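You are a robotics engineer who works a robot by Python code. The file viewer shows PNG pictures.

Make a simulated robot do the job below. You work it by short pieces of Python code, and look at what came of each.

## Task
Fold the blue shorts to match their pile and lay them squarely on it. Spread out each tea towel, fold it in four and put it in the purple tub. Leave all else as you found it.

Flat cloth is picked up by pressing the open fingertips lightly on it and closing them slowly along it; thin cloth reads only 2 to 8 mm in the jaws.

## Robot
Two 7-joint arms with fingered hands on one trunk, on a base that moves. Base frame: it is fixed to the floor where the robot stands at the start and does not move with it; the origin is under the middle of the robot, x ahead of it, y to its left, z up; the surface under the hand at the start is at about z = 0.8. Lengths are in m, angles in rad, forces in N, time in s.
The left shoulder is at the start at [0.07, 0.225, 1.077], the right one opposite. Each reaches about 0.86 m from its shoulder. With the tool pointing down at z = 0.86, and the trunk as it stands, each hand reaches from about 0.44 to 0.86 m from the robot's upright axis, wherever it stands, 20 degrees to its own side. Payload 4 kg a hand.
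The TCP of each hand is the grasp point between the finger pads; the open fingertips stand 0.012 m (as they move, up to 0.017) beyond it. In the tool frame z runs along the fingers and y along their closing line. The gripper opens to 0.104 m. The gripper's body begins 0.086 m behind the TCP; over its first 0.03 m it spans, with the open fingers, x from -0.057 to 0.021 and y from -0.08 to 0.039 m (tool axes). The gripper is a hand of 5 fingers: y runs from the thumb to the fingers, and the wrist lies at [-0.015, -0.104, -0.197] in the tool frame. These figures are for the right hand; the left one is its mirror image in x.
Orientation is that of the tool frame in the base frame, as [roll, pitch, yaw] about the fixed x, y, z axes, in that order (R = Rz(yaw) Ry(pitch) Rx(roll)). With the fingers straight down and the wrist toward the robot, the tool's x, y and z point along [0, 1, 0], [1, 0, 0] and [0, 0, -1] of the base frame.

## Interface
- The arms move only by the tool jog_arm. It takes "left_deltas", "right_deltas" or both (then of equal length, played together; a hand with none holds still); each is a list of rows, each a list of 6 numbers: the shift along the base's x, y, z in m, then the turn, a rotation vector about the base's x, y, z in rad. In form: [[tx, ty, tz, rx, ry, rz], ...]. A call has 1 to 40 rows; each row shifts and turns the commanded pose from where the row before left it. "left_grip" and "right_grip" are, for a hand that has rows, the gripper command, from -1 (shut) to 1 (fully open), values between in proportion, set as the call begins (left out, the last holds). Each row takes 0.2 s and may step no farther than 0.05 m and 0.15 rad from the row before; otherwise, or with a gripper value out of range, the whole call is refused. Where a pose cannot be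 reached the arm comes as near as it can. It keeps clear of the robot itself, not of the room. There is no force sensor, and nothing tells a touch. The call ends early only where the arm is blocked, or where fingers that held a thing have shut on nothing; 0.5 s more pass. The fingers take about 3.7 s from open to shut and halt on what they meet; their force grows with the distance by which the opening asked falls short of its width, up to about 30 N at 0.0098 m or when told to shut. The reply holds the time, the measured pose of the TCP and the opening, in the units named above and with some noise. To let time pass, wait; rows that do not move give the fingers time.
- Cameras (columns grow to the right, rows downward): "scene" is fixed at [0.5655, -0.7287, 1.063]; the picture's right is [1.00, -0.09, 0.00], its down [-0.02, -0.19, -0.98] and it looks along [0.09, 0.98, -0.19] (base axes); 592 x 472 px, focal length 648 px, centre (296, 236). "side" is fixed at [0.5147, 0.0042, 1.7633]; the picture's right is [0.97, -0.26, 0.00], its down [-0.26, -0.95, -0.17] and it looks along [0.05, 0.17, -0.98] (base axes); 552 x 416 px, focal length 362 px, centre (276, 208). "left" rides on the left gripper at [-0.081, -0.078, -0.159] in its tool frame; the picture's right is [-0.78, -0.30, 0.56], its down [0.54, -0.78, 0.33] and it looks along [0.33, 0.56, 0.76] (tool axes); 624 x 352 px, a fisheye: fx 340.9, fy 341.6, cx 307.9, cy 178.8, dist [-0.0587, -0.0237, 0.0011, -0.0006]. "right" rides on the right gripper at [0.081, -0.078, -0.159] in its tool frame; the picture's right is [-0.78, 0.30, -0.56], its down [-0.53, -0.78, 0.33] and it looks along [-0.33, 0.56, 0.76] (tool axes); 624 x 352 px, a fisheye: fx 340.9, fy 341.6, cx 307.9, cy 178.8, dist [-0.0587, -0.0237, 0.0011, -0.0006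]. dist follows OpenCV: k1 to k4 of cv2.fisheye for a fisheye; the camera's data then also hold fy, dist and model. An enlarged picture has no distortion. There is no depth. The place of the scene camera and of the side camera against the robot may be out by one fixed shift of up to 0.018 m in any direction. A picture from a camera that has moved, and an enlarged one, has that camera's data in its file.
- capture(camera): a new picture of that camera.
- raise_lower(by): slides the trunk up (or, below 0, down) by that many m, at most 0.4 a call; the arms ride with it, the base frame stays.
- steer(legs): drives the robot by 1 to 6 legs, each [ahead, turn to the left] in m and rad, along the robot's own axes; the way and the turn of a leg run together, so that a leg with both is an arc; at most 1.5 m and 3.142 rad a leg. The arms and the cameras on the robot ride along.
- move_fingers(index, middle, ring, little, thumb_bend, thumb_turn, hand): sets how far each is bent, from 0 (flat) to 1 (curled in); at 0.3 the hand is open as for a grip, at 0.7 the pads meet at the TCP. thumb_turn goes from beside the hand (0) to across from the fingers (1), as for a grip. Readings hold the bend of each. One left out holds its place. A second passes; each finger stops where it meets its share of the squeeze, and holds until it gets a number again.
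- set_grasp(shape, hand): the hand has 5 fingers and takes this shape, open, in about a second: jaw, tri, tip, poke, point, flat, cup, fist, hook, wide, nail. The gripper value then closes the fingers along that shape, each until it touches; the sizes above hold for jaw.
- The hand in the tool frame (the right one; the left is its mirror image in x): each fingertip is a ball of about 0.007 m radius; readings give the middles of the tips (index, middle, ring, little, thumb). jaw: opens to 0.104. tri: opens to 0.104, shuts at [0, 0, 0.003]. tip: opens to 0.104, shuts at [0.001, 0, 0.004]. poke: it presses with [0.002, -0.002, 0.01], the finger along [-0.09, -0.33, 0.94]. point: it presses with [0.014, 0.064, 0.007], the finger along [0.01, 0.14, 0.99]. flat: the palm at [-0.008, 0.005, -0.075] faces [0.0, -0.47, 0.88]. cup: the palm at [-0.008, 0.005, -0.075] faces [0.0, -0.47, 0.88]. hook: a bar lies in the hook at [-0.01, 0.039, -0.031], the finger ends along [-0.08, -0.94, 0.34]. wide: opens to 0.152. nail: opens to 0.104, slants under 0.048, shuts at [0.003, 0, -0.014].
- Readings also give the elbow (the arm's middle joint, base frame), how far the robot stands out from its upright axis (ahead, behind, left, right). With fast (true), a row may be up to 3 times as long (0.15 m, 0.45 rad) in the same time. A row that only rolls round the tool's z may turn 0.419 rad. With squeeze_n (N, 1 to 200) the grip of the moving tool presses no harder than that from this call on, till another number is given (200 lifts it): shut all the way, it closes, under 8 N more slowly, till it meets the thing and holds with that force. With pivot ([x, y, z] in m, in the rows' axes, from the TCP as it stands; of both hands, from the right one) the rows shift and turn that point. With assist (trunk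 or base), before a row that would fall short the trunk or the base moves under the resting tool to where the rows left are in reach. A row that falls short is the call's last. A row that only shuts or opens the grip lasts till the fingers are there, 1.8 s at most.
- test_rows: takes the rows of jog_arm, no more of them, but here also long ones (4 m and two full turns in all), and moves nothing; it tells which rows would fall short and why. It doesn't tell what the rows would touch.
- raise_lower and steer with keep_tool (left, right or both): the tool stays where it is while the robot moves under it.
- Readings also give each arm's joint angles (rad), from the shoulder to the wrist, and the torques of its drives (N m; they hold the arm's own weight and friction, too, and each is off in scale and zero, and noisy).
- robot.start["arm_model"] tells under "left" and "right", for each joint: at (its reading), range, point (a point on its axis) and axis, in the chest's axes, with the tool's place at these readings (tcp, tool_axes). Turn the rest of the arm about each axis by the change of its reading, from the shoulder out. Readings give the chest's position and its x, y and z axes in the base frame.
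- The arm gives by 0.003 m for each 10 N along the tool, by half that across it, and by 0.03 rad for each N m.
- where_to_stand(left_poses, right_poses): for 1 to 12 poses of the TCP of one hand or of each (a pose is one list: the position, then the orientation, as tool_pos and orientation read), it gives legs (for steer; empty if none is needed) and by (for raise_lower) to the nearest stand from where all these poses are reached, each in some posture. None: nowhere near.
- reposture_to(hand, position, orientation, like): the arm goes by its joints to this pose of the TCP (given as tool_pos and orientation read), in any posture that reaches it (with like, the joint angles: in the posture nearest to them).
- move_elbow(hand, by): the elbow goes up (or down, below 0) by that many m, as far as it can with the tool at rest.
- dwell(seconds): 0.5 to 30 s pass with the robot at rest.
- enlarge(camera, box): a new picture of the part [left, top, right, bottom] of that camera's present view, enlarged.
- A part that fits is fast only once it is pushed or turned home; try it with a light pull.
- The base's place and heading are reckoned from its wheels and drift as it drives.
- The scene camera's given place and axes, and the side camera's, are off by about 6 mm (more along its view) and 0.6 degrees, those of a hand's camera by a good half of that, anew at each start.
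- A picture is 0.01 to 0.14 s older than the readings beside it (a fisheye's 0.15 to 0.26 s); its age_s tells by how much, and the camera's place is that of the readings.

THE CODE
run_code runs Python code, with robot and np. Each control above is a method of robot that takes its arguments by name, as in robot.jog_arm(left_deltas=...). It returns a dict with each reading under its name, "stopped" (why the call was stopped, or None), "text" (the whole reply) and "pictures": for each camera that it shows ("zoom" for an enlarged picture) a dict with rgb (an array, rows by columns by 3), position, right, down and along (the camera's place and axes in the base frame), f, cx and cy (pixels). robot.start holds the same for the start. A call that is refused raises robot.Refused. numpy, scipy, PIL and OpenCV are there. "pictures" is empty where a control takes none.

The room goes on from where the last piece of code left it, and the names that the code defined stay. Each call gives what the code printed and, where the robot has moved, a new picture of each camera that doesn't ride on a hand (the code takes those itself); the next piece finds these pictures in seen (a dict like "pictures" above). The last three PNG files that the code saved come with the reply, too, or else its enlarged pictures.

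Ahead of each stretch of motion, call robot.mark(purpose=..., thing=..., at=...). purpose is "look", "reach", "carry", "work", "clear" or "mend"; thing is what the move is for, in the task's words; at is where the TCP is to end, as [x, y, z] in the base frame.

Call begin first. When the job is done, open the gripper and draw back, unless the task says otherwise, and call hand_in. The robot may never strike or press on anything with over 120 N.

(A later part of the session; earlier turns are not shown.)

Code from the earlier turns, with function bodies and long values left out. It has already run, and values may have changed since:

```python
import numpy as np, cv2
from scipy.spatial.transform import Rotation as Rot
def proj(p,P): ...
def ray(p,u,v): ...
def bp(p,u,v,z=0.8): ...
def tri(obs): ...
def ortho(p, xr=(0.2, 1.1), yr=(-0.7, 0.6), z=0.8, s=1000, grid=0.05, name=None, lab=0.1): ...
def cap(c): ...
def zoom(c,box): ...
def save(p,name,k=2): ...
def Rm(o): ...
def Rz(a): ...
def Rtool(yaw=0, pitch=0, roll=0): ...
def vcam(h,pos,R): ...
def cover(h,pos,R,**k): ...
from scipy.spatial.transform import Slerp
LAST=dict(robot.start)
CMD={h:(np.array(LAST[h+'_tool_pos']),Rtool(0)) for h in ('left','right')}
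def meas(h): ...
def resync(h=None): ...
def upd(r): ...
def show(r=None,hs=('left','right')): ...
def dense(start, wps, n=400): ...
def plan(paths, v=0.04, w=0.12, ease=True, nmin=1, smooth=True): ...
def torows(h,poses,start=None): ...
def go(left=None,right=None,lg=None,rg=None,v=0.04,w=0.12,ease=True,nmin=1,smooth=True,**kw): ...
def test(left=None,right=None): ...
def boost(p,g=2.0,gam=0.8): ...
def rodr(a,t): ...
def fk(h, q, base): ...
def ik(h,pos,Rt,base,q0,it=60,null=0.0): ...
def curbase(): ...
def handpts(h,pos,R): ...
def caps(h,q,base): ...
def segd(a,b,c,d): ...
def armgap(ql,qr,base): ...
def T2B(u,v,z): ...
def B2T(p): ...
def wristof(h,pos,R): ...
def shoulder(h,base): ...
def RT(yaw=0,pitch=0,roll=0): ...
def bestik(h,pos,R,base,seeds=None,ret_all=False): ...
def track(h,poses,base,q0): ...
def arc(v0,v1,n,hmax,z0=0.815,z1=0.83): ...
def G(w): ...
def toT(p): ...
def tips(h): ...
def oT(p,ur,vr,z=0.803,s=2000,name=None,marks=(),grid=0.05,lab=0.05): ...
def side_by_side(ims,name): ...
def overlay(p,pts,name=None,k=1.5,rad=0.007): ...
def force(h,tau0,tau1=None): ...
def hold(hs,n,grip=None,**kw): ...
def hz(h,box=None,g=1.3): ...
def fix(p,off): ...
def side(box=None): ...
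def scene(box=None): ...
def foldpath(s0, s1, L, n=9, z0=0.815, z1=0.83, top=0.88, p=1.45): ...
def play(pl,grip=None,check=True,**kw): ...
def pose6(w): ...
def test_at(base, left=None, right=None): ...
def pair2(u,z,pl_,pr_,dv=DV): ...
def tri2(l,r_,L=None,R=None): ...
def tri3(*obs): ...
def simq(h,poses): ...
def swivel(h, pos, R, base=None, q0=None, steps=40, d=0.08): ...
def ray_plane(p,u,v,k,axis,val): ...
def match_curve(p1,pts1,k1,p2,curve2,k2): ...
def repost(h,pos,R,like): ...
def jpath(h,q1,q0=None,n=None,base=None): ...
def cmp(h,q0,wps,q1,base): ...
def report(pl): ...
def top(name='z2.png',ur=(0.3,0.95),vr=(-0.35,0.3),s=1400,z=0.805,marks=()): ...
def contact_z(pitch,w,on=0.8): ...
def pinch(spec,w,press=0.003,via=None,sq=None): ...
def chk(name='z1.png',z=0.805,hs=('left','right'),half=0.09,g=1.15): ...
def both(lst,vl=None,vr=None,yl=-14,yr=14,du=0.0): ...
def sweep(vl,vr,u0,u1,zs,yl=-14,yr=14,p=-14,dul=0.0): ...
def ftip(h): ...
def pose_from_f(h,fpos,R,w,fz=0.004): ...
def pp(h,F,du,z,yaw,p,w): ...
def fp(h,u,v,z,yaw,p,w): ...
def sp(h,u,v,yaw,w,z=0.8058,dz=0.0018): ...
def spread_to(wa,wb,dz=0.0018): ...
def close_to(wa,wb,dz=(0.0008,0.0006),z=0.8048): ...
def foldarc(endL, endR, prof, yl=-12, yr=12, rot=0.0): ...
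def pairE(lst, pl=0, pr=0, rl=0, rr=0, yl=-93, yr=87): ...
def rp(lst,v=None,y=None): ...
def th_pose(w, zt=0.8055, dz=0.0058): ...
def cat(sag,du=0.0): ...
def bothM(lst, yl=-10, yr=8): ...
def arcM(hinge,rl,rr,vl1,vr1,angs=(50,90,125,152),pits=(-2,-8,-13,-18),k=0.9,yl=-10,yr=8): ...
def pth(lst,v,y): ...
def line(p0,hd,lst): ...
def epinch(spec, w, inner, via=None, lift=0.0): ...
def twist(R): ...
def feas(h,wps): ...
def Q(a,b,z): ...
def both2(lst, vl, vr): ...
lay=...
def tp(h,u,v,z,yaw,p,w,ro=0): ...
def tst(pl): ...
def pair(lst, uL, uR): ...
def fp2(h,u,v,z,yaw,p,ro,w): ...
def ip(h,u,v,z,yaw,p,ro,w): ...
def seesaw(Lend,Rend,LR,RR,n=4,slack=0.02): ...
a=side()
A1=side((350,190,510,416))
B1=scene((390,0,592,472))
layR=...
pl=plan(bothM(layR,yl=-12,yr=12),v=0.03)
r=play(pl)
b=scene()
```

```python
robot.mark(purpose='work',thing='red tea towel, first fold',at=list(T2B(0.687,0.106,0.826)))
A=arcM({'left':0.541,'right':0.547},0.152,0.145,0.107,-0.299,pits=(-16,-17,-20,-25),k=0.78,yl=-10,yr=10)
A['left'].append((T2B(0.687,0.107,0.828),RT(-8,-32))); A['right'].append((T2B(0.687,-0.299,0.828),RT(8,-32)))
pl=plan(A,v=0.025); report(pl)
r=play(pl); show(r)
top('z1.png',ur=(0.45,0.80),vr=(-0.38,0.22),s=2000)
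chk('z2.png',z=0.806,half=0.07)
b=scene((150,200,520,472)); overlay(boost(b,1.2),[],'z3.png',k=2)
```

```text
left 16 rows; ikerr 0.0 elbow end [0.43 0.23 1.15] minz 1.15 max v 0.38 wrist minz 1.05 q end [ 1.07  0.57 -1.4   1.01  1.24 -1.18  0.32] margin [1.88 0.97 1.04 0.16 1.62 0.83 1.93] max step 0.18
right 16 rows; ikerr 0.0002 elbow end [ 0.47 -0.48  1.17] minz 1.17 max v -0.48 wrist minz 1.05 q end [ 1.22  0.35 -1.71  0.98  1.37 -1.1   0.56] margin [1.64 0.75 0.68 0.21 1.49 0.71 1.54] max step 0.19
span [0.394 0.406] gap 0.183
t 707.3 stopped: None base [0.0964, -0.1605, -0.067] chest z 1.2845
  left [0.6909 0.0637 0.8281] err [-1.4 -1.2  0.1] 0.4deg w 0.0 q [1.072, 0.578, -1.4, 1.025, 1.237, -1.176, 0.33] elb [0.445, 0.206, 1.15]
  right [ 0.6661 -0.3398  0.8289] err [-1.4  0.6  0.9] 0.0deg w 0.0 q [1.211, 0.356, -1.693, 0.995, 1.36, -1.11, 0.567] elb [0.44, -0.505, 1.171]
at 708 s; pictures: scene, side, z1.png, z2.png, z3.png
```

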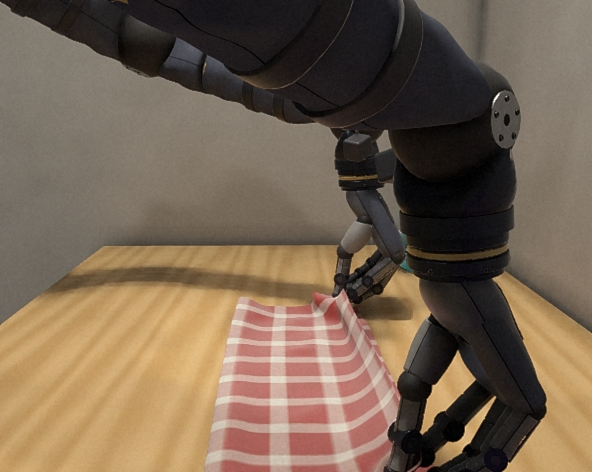

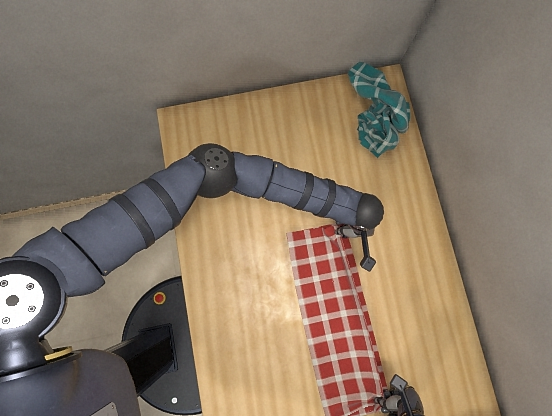

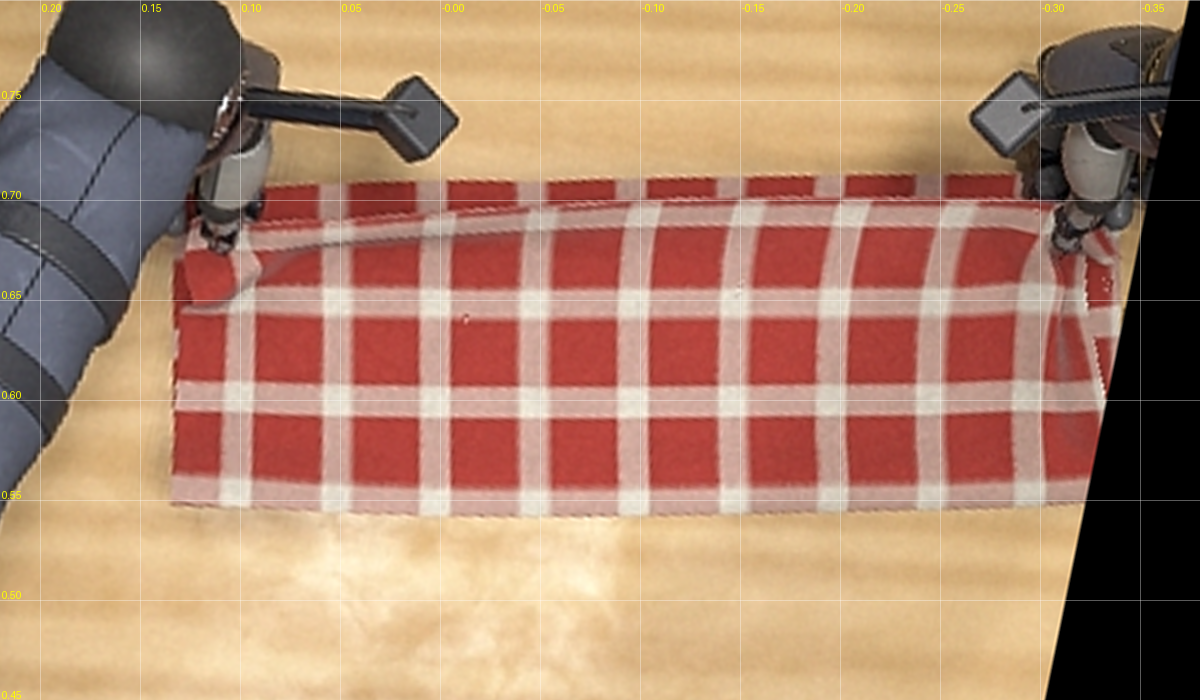

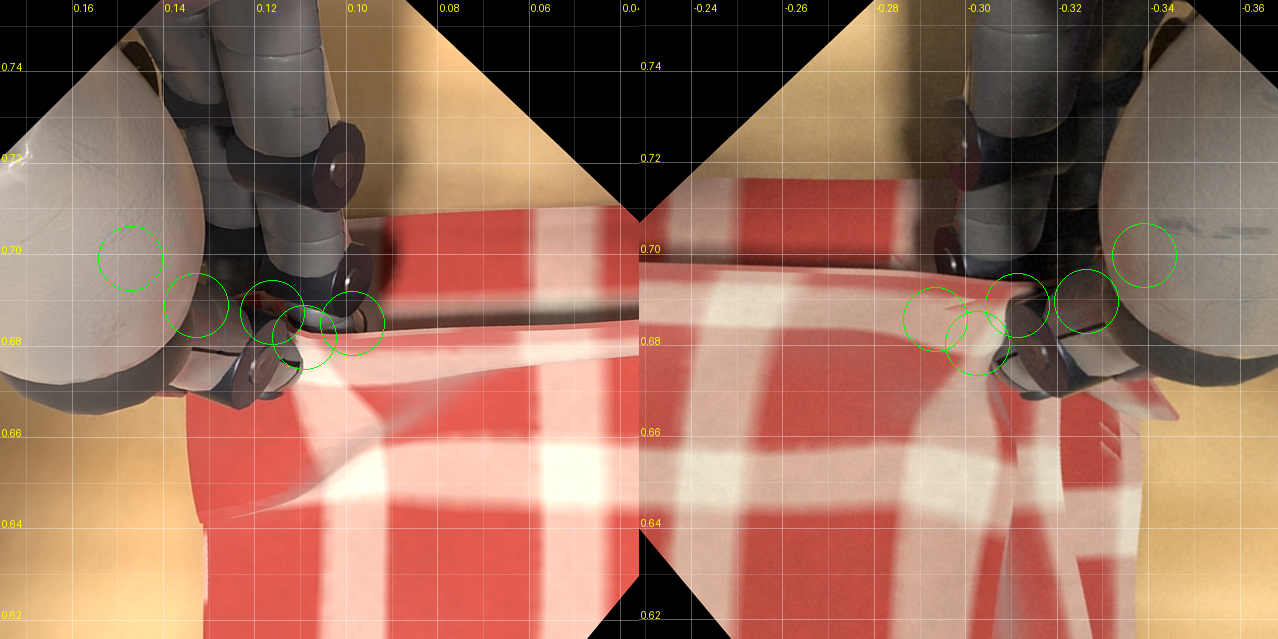

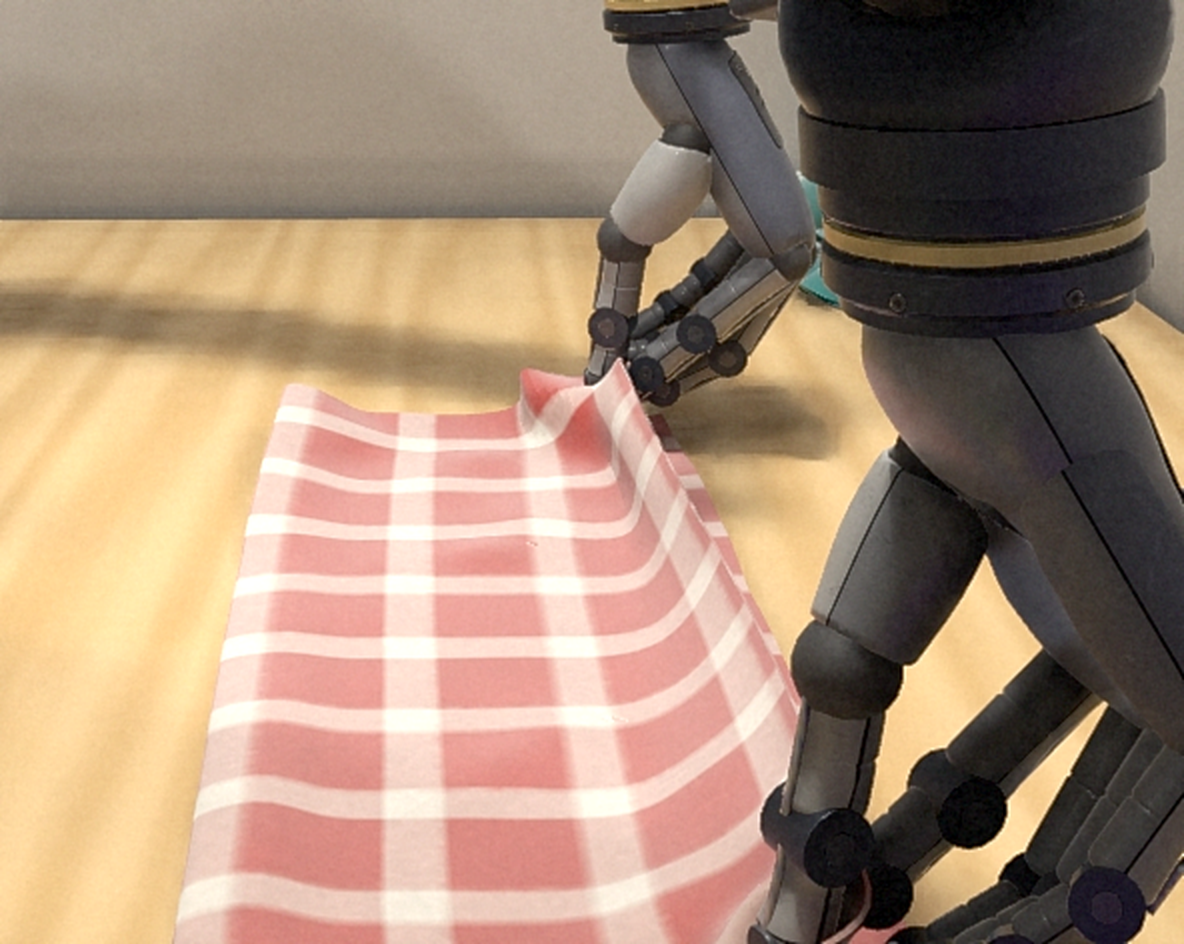

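```python
def rel1(h,pts,yaw):
    # pts: (u,v,z_thumb,pitch,w) per row, interpolated
    return [tp(h,u,v,z,yaw,p,w) for u,v,z,p,w in pts]
def interp(keys,ns):
    out=[]
    for a,b,n in zip(keys[:-1],keys[1:],ns):
        for t in np.linspace(0,1,n+1)[1:]: out.append(tuple(np.array(a)*(1-t)+np.array(b)*t))
    return out
tl=B2T(tips('left')[4]); tr=B2T(tips('right')[4]); print(tl,tr)
KL=[(0.680,0.108,0.830,-32,0.0),(0.689,0.110,0.830,-25,0.012),(0.702,0.114,0.822,-8,0.03),(0.730,0.124,0.818,6,0.03),(0.745,0.13,0.85,6,0.03)]
KR=[(0.680,-0.300,0.830,-32,0.0),(0.687,-0.302,0.830,-25,0.012),(0.700,-0.310,0.822,-8,0.03),(0.735,-0.332,0.818,6,0.03),(0.75,-0.335,0.85,6,0.03)]
pl={'left':rel1('left',interp(KL,(3,4,4,2)),-8),'right':rel1('right',interp(KR,(3,4,4,2)),8)}
print([B2T(p[0]).round(3) for p in pl['left']]); report(pl)
robot.mark(purpose='clear',thing='red tea towel',at=list(pl['left'][-1][0]))
r=play(pl,{'left':G(0.03),'right':G(0.03)}); show(r)
top('z1.png',ur=(0.45,0.80),vr=(-0.38,0.22),s=2000)
chk('z2.png',z=0.806,half=0.11)
b=scene((150,200,520,472)); overlay(boost(b,1.2),[],'z3.png',k=2)
```

```text
[0.68190924 0.10913247 0.82825052] [ 0.68048598 -0.30255129  0.82970556]
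[array([0.692, 0.107, 0.828]), array([0.697, 0.108, 0.828]), array([0.702, 0.108, 0.827]), array([0.707, 0.109, 0.825]), array([0.713, 0.11 , 0.824]), array([0.718, 0.11 , 0.823]), array([0.724, 0.111, 0.822]), array([0.731, 0.113, 0.822]), array([0.738, 0.116, 0.823]), array([0.745, 0.118, 0.823]), array([0.751, 0.121, 0.823]), array([0.759, 0.124, 0.839]), array([0.766, 0.127, 0.855])]
left 13 rows; ikerr 0.0002 elbow end [0.38 0.29 1.14] minz 1.13 max v 0.29 wrist minz 1.01 q end [ 0.95  0.78 -1.34  1.29  0.74 -0.59  0.69] margin [1.9  0.99 1.17 1.   1.64 0.86 2.25] max step 0.09
right 13 rows; ikerr 0.0 elbow end [ 0.44 -0.55  1.17] minz 1.15 max v -0.48 wrist minz 1.01 q end [ 1.18  0.59 -1.71  1.3   0.59 -0.64  1.13] margin [1.75 0.77 0.81 0.98 1.53 0.93 1.8 ] max step 0.12
span [0.407 0.459] gap 0.186
t 711.0 stopped: None base [0.0964, -0.1605, -0.067] chest z 1.2838
  left [0.7719 0.0795 0.8554] err [-0.8 -0.5  0.1] 0.2deg w 0.0282 q [0.951, 0.784, -1.335, 1.299, 0.728, -0.597, 0.695] elb [0.399, 0.265, 1.144]
  right [ 0.7476 -0.3777  0.8565] err [-2.   0.8  1.2] 0.3deg w 0.031 q [1.182, 0.597, -1.712, 1.312, 0.59, -0.649, 1.14] elb [0.402, -0.575, 1.174]
at 711 s; pictures: scene, side, z1.png, z2.png, z3.png
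```

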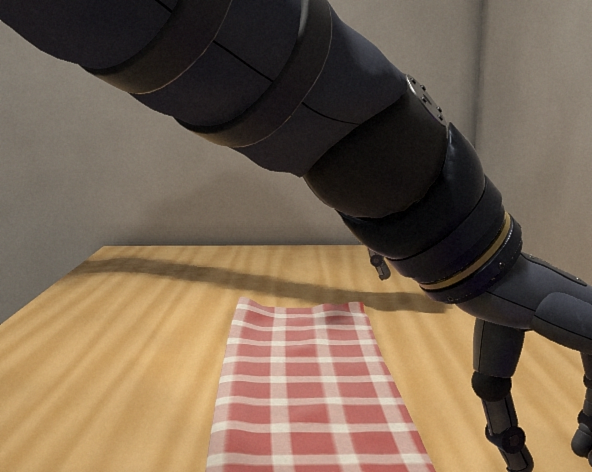

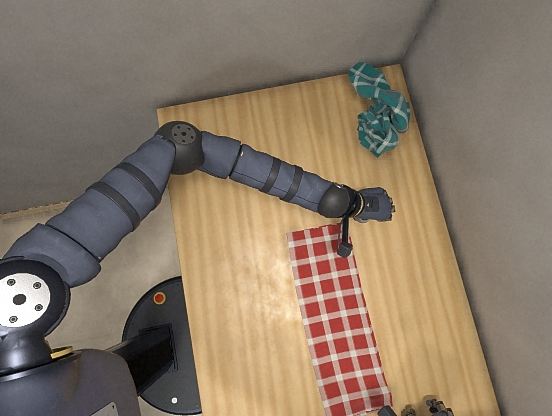

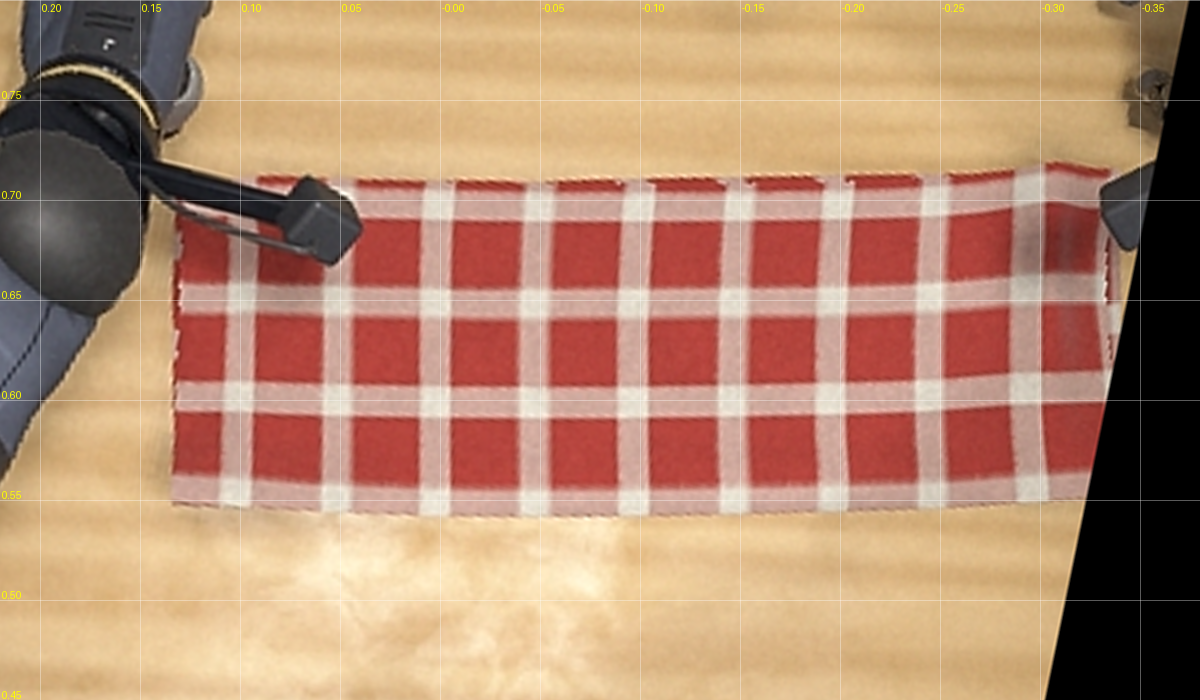

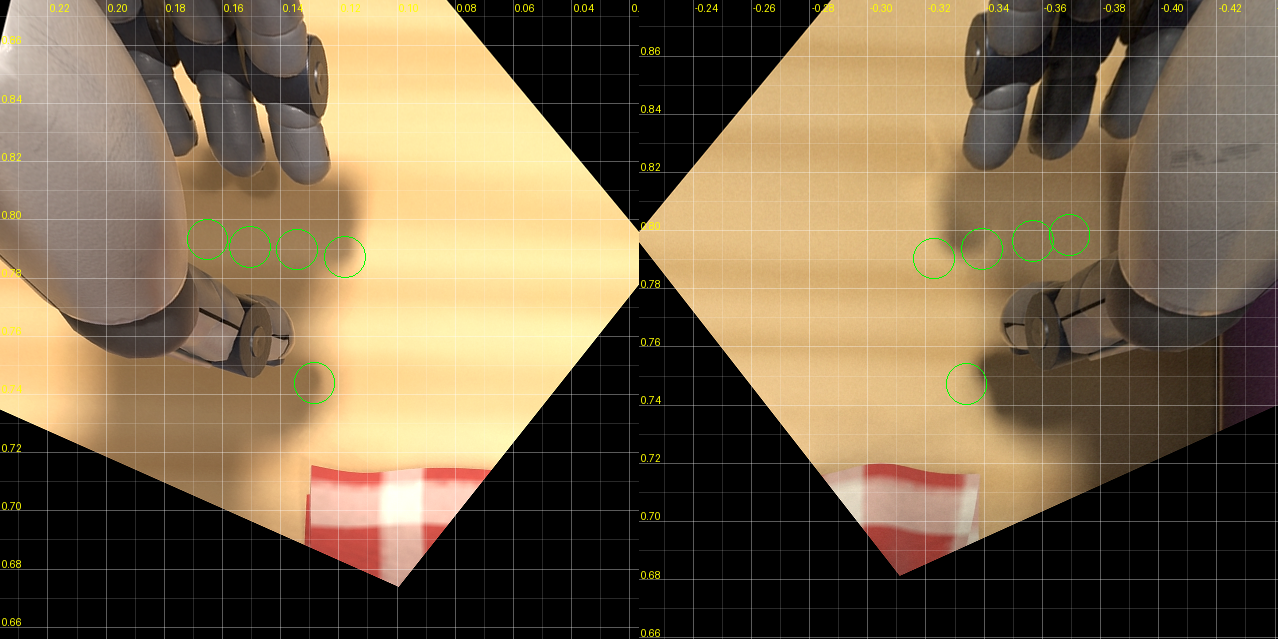

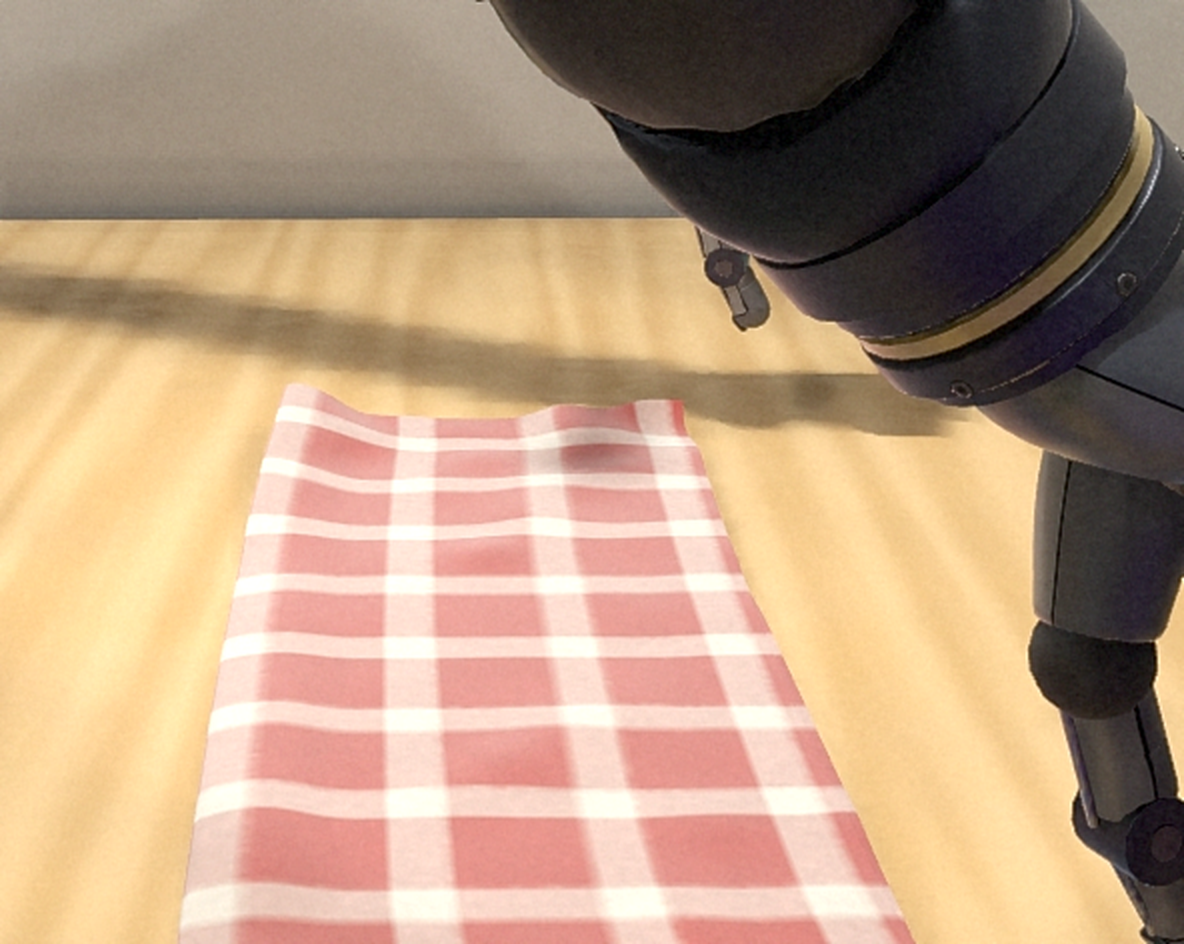

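```python
robot.mark(purpose='reach',thing='red tea towel, right end',at=list(T2B(0.686,-0.305,0.81)))
Lw=[(T2B(0.755,0.03,0.89),RT(-30,5)),(T2B(0.72,-0.15,0.89),RT(-65,2)),(T2B(0.688,-0.298,0.85),RT(-85,-2))]
Rw=[(T2B(0.70,-0.315,0.895),RT(35,5)),(T2B(0.605,-0.305,0.895),RT(70,3)),(T2B(0.577,-0.305,0.86),RT(86,2))]
pl=plan({'left':Lw,'right':Rw},v=0.04); report(pl)
r=play(pl,{'left':G(0.034),'right':G(0.044)}); show(r)
chk('z1.png',z=0.806,half=0.09)
side_by_side([overlay(boost(cap('left'),1.1),[],k=1.5),overlay(boost(cap('right'),1.2),[],k=1.5)],'z2.png')
```

```text
left 14 rows; ikerr 0.0002 elbow end [ 0.47 -0.01  1.14] minz 1.14 max v 0.29 wrist minz 1.05 q end [ 1.12 -0.19 -1.45  0.53  1.69 -0.88 -0.99] margin [1.81 0.21 1.07 0.49 1.18 1.13 2.02] max step 0.2
right 14 rows; ikerr 0.0002 elbow end [ 0.4  -0.61  1.22] minz 1.18 max v -0.56 wrist minz 1.05 q end [ 1.31  0.82 -1.93  1.62  2.07 -0.57 -1.14] margin [1.39 1.03 0.33 0.8  0.8  1.39 1.86] max step 0.41
span [0.112 0.445] gap 0.012
t 714.8 stopped: None base [0.0964, -0.1605, -0.067] chest z 1.2868
  left [ 0.6671 -0.3398  0.8496] err [-1.4 -0.4 -0.4] 0.3deg w 0.032 q [1.093, -0.194, -1.391, 0.517, 1.628, -0.894, -0.995] elb [0.461, -0.042, 1.143]
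  right [ 0.5557 -0.3406  0.8613] err [-1.6 -0.9  1.3] 0.3deg w 0.0432 q [1.244, 0.841, -1.843, 1.62, 1.997, -0.614, -1.11] elb [0.357, -0.637, 1.207]
at 715 s; pictures: scene, side, z1.png, z2.png
```

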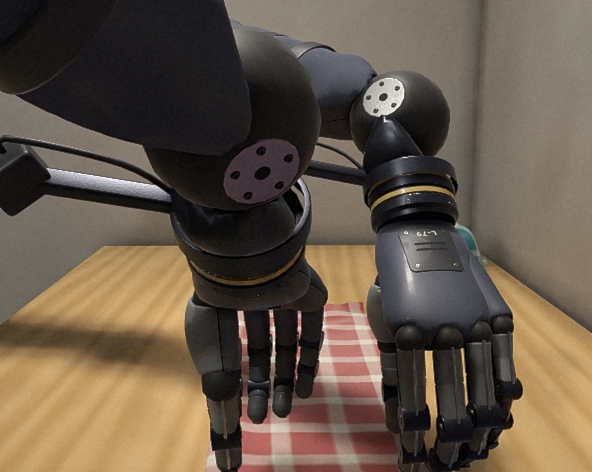

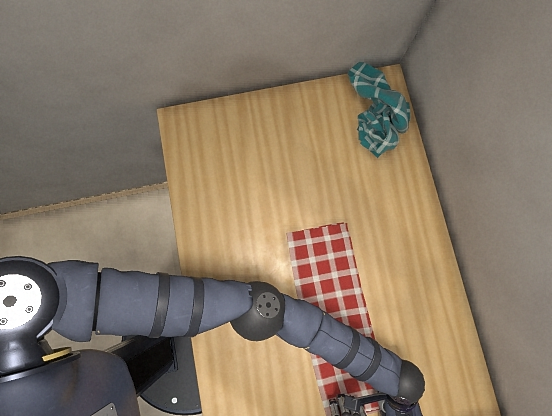

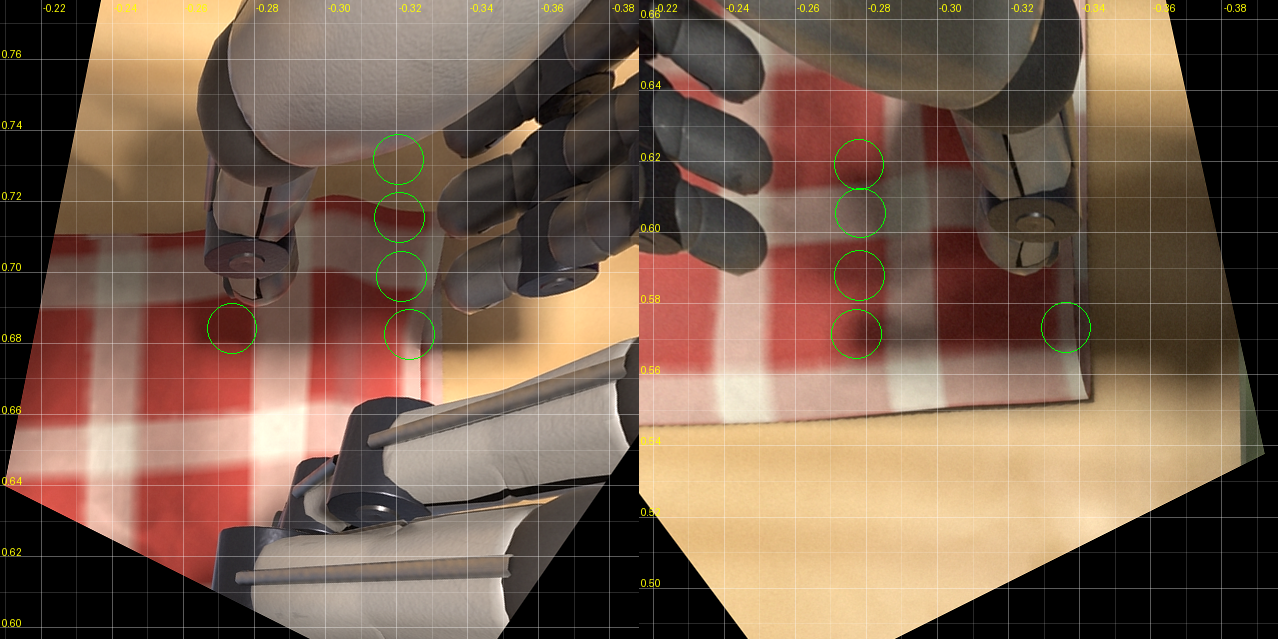

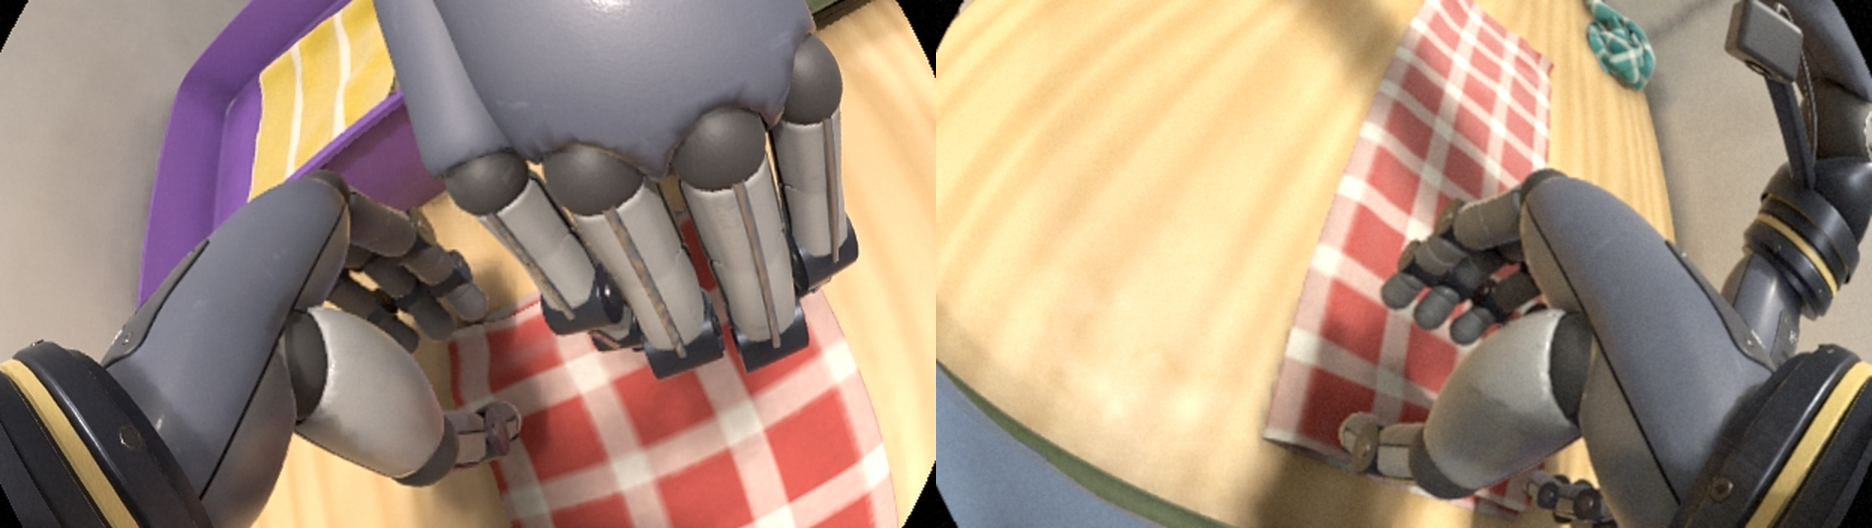

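```python
def epinch2(spec,inner):
    down={};shut={};W={}
    for h,(u,v,z,yaw,p,w) in spec.items():
        R=RT(yaw,p); s=1 if inner[h]=='f' else -1; sx=(0.0026 if h=='left' else -0.0026) if s>0 else 0
        a=T2B(u,v,0)-R@np.array([sx,s*(w/2+0.007),0]); a[2]=z
        b=T2B(u,v,0)-R@np.array([sx,s*0.009,0]); b[2]=z
        down[h]=[(a+[0,0,0.016],R),(a,R)]; shut[h]=[(b,R)]; W[h]=w
    play(plan(down,v=0.02),{h:G(W[h]) for h in spec if abs(LAST[h+'_gripper_width']-W[h])>0.004})
    e={h:round(float(meas(h)[0][2]-CMD[h][0][2])*1000,1) for h in spec}
    n=max(2,int(round(max(W.values())/0.028/0.2))); pl={}
    for h in spec:
        m=max(2,int(round(W[h]/0.028/0.2))); p=plan({h:shut[h]},nmin=m,ease=False)[h]; pl[h]=p+[p[-1]]*(n-len(p))
    play(pl,{h:-1 for h in spec},check=False)
    for h in spec:
        t=np.array(LAST[h+'_fingertips']); print(h,'give',e[h],round(float(meas(h)[0][2]-CMD[h][0][2])*1000,1),'thumb y',t[4][1],'index y',t[0][1],'middle y',t[1][1],'w',LAST[h+'_gripper_width'])
epinch2({'left':(0.687,-0.277,0.8098,-85,-2,0.034),'right':(0.577,-0.285,0.8115,86,2.2,0.051)},{'left':'t','right':'f'})
side_by_side([hz('left'),hz('right')],'z1.png')
```

```text
Traceback (most recent call last):
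  File "code280", line 17, in <module>
    epinch2({'left':(0.687,-0.277,0.8098,-85,-2,0.034),'right':(0.577,-0.285,0.8115,86,2.2,0.051)},{'left':'t','right':'f'})
    ~~~~~~~^^^^^^^^^^^^^^^^^^^^^^^^^^^^^^^^^^^^^^^^^^^^^^^^^^^^^^^^^^^^^^^^^^^^^^^^^^^^^^^^^^^^^^^^^^^^^^^^^^^^^^^^^^^^^^^^^
  File "code280", line 9, in epinch2
    play(plan(down,v=0.02),{h:G(W[h]) for h in spec if abs(LAST[h+'_gripper_width']-W[h])>0.004})
    ~~~~^^^^^^^^^^^^^^^^^^^^^^^^^^^^^^^^^^^^^^^^^^^^^^^^^^^^^^^^^^^^^^^^^^^^^^^^^^^^^^^^^^^^^^^^^
  File "code36", line 10, in play
    if not t.startswith('every row'): raise RuntimeError('not moved: '+t[:700])
                                      ^^^^^^^^^^^^^^^^^^^^^^^^^^^^^^^^^^^^^^^^^
RuntimeError: not moved: left hand would fall short: row 3, 4 (row 3: the arm is stretched; short by 0.007 m and 0.0 rad; the last pose is in reach with the trunk moved by -0.05 m; with assist the robot looks for a place from which the rows are in reach)
left fingertips at the last pose, as now bent (base frame): [[0.663, -0.367, 0.805], [0.68, -0.366, 0.805], [0.696, -0.367, 0.809], [0.712, -0.368, 0.821], [0.668, -0.318, 0.808]]
right fingertips at the last pose, as now bent (base frame): [[0.548, -0.322, 0.81], [0.565, -0.324, 0.81], [0.582, -0.326, 0.814], [0.596, -0.326, 0.826], [0.546, -0.381, 0.809]]
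at 715 s; pictures: scene, side
```

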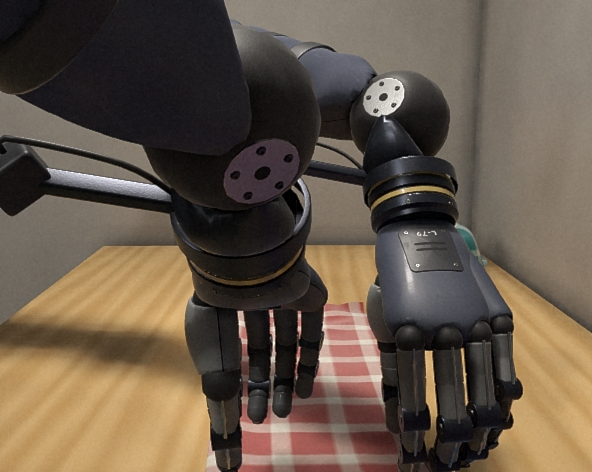

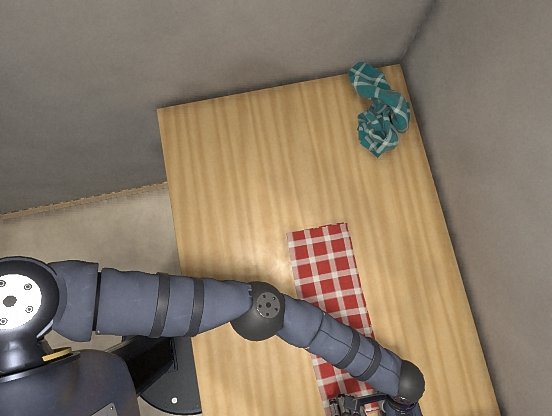

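```python
epinch2({'left':(0.681,-0.278,0.8098,-74,-2,0.034),'right':(0.576,-0.285,0.8115,86,2.2,0.051)},{'left':'t','right':'f'})
side_by_side([hz('left'),hz('right')],'z1.png'); show()
```

```text
left give 4.0 4.2 thumb y -0.0057 index y 0.0051 middle y 0.0045 w 0.0
right give 2.0 3.4 thumb y -0.0103 index y 0.0012 middle y 0.0021 w 0.0
t 718.3 stopped: None base [0.0964, -0.1605, -0.067] chest z 1.2843
  left [ 0.6646 -0.3294  0.814 ] err [-0.1 -1.6  4.2] 0.5deg w 0.0 q [1.047, -0.126, -1.497, 0.628, 1.557, -0.721, -0.714] elb [0.458, -0.02, 1.123]
  right [ 0.5517 -0.3275  0.8149] err [-2.1  0.7  3.4] 0.1deg w 0.0 q [1.159, 0.768, -1.855, 1.529, 2.014, -0.548, -1.178] elb [0.365, -0.619, 1.179]
at 719 s; pictures: scene, side, z1.png
```

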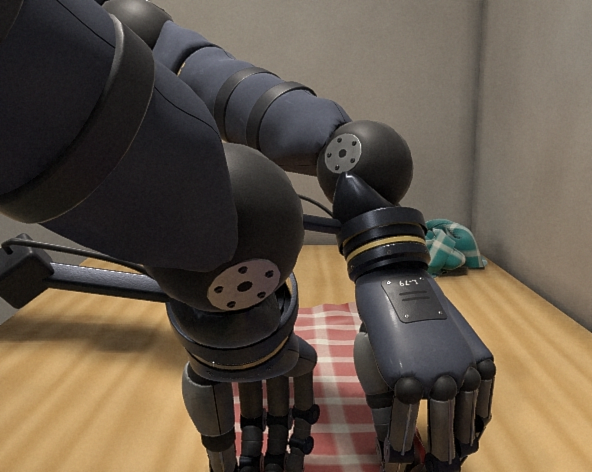

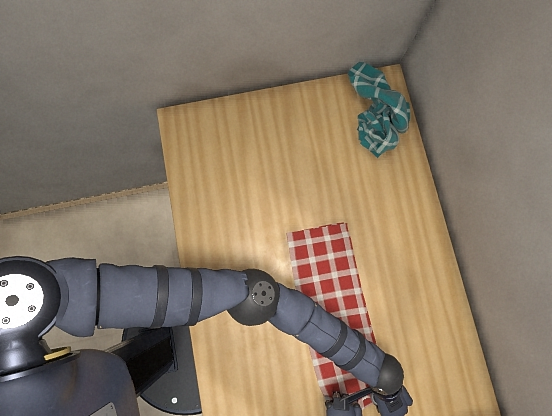

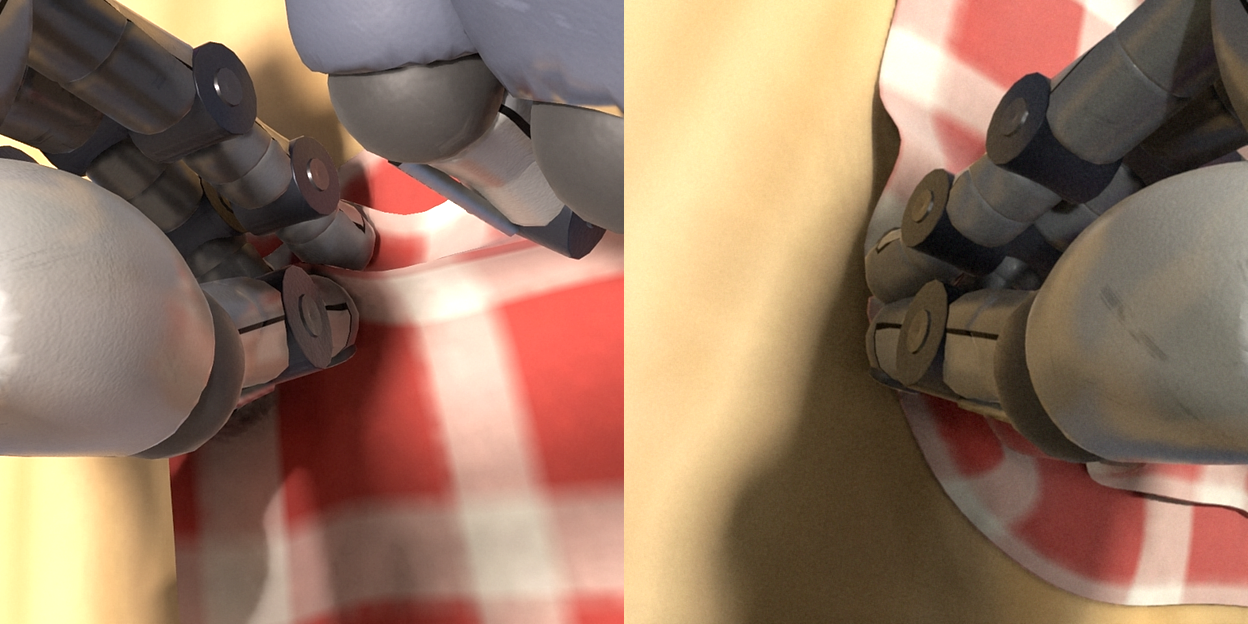

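```python
robot.mark(purpose='work',thing='red tea towel, second fold',at=list(T2B(0.68,0.09,0.83)))
pL,RL=CMD['left']; pR,RR=CMD['right']
r=go(left=[(pL+[0,0,0.04],RL)],right=[(pR+[0,0,0.04],RR)],v=0.012); show(r)
for h in ('left','right'): print(np.array(LAST[h+'_fingertips'])[:,1])
side_by_side([hz('left'),hz('right')],'z1.png')
side_by_side([overlay(boost(cap('left'),1.1),[],k=1.5),overlay(boost(cap('right'),1.2),[],k=1.5)],'z2.png')
```

```text
t 720.9 stopped: None base [0.0964, -0.1605, -0.067] chest z 1.2847
  left [ 0.6643 -0.3286  0.8493] err [-0.4 -0.8 -0.5] 0.4deg w 0.0 q [1.105, -0.056, -1.515, 0.798, 1.503, -0.761, -0.567] elb [0.472, 0.002, 1.138]
  right [ 0.5516 -0.3275  0.8524] err [-2.2  0.7  0.9] 0.3deg w 0.0 q [1.258, 0.812, -1.888, 1.627, 1.99, -0.567, -1.082] elb [0.364, -0.63, 1.205]
[ 0.0062  0.0049  0.0002  0.0005 -0.0051]
[ 0.002   0.0037  0.0041  0.0048 -0.007 ]
at 723 s; pictures: scene, side, z1.png, z2.png
```

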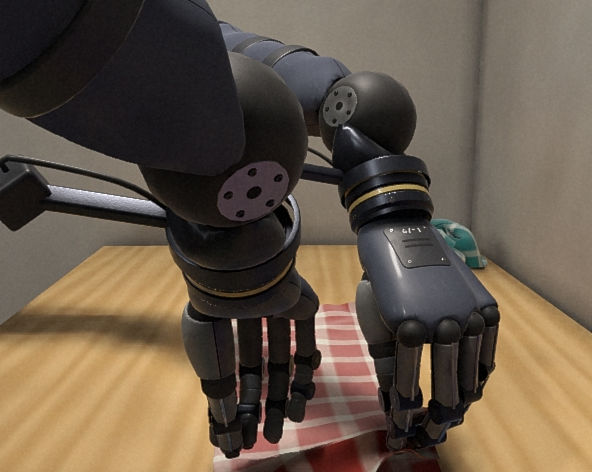

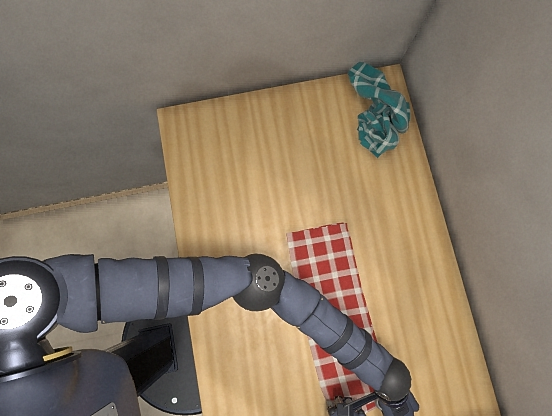

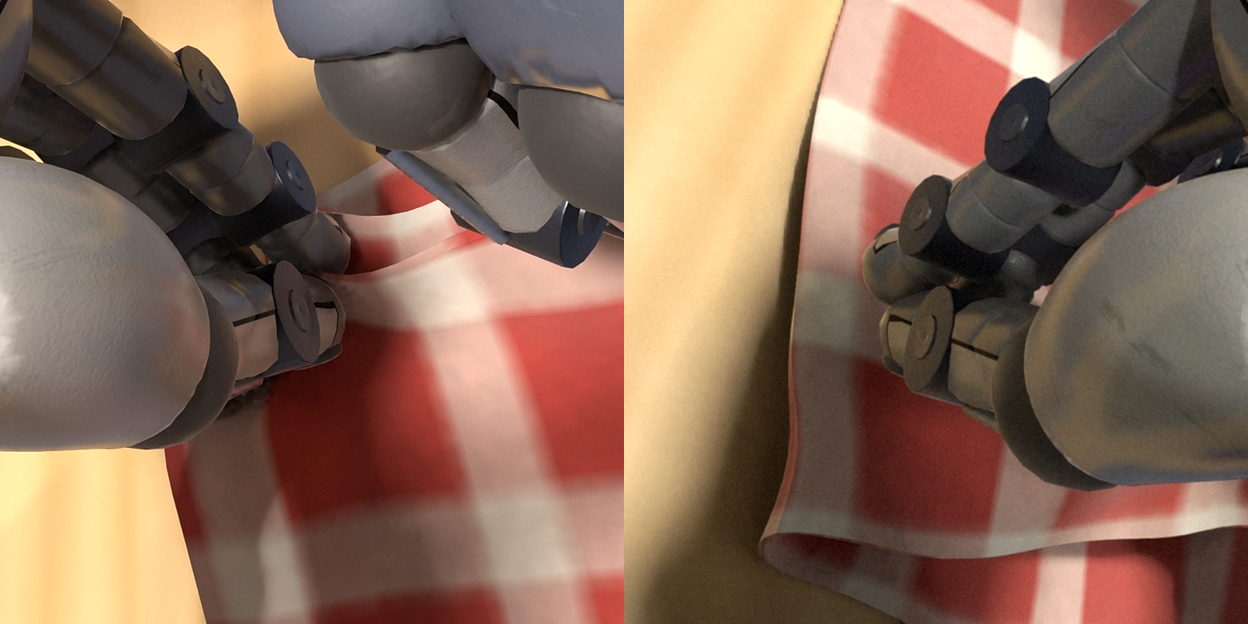

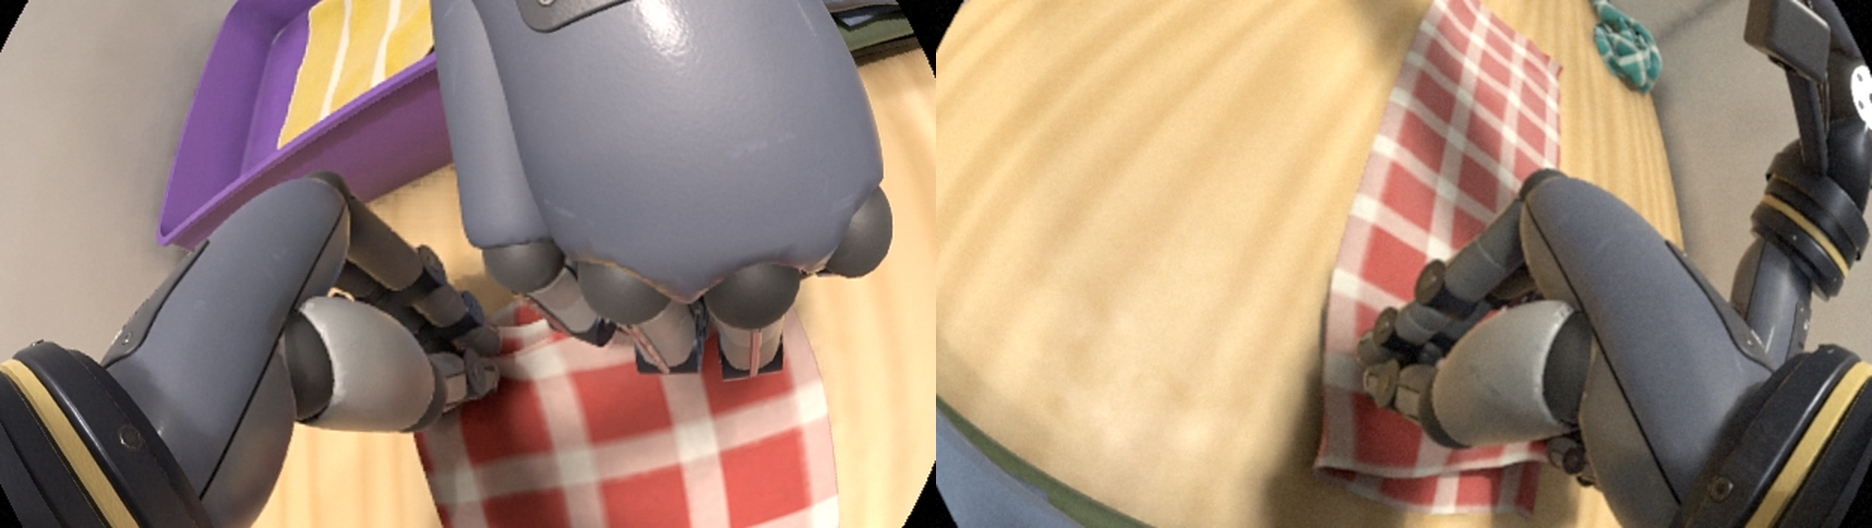

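```python
R1=zoom('right',(220,200,460,352)); R2=cap('right'); L1=zoom('left',(260,150,420,310))
side_by_side([oT(boost(R1,1.4),(0.52,0.76),(-0.38,-0.2),z=0.802,s=3500,grid=0.01,lab=0.02,marks=[B2T(t) for t in tips('left')]),oT(boost(L1,1.2),(0.58,0.76),(-0.38,-0.2),z=0.802,s=3500,grid=0.01,lab=0.02)],'z1.png')
side_by_side([overlay(boost(R1,1.4),[],k=1.5),overlay(boost(L1,1.2),[],k=1.2)],'z2.png')
b=scene((200,380,480,472)); overlay(boost(b,1.8),[],'z3.png',k=2.5)
```

```text
at 727 s; pictures: z1.png, z2.png, z3.png
```

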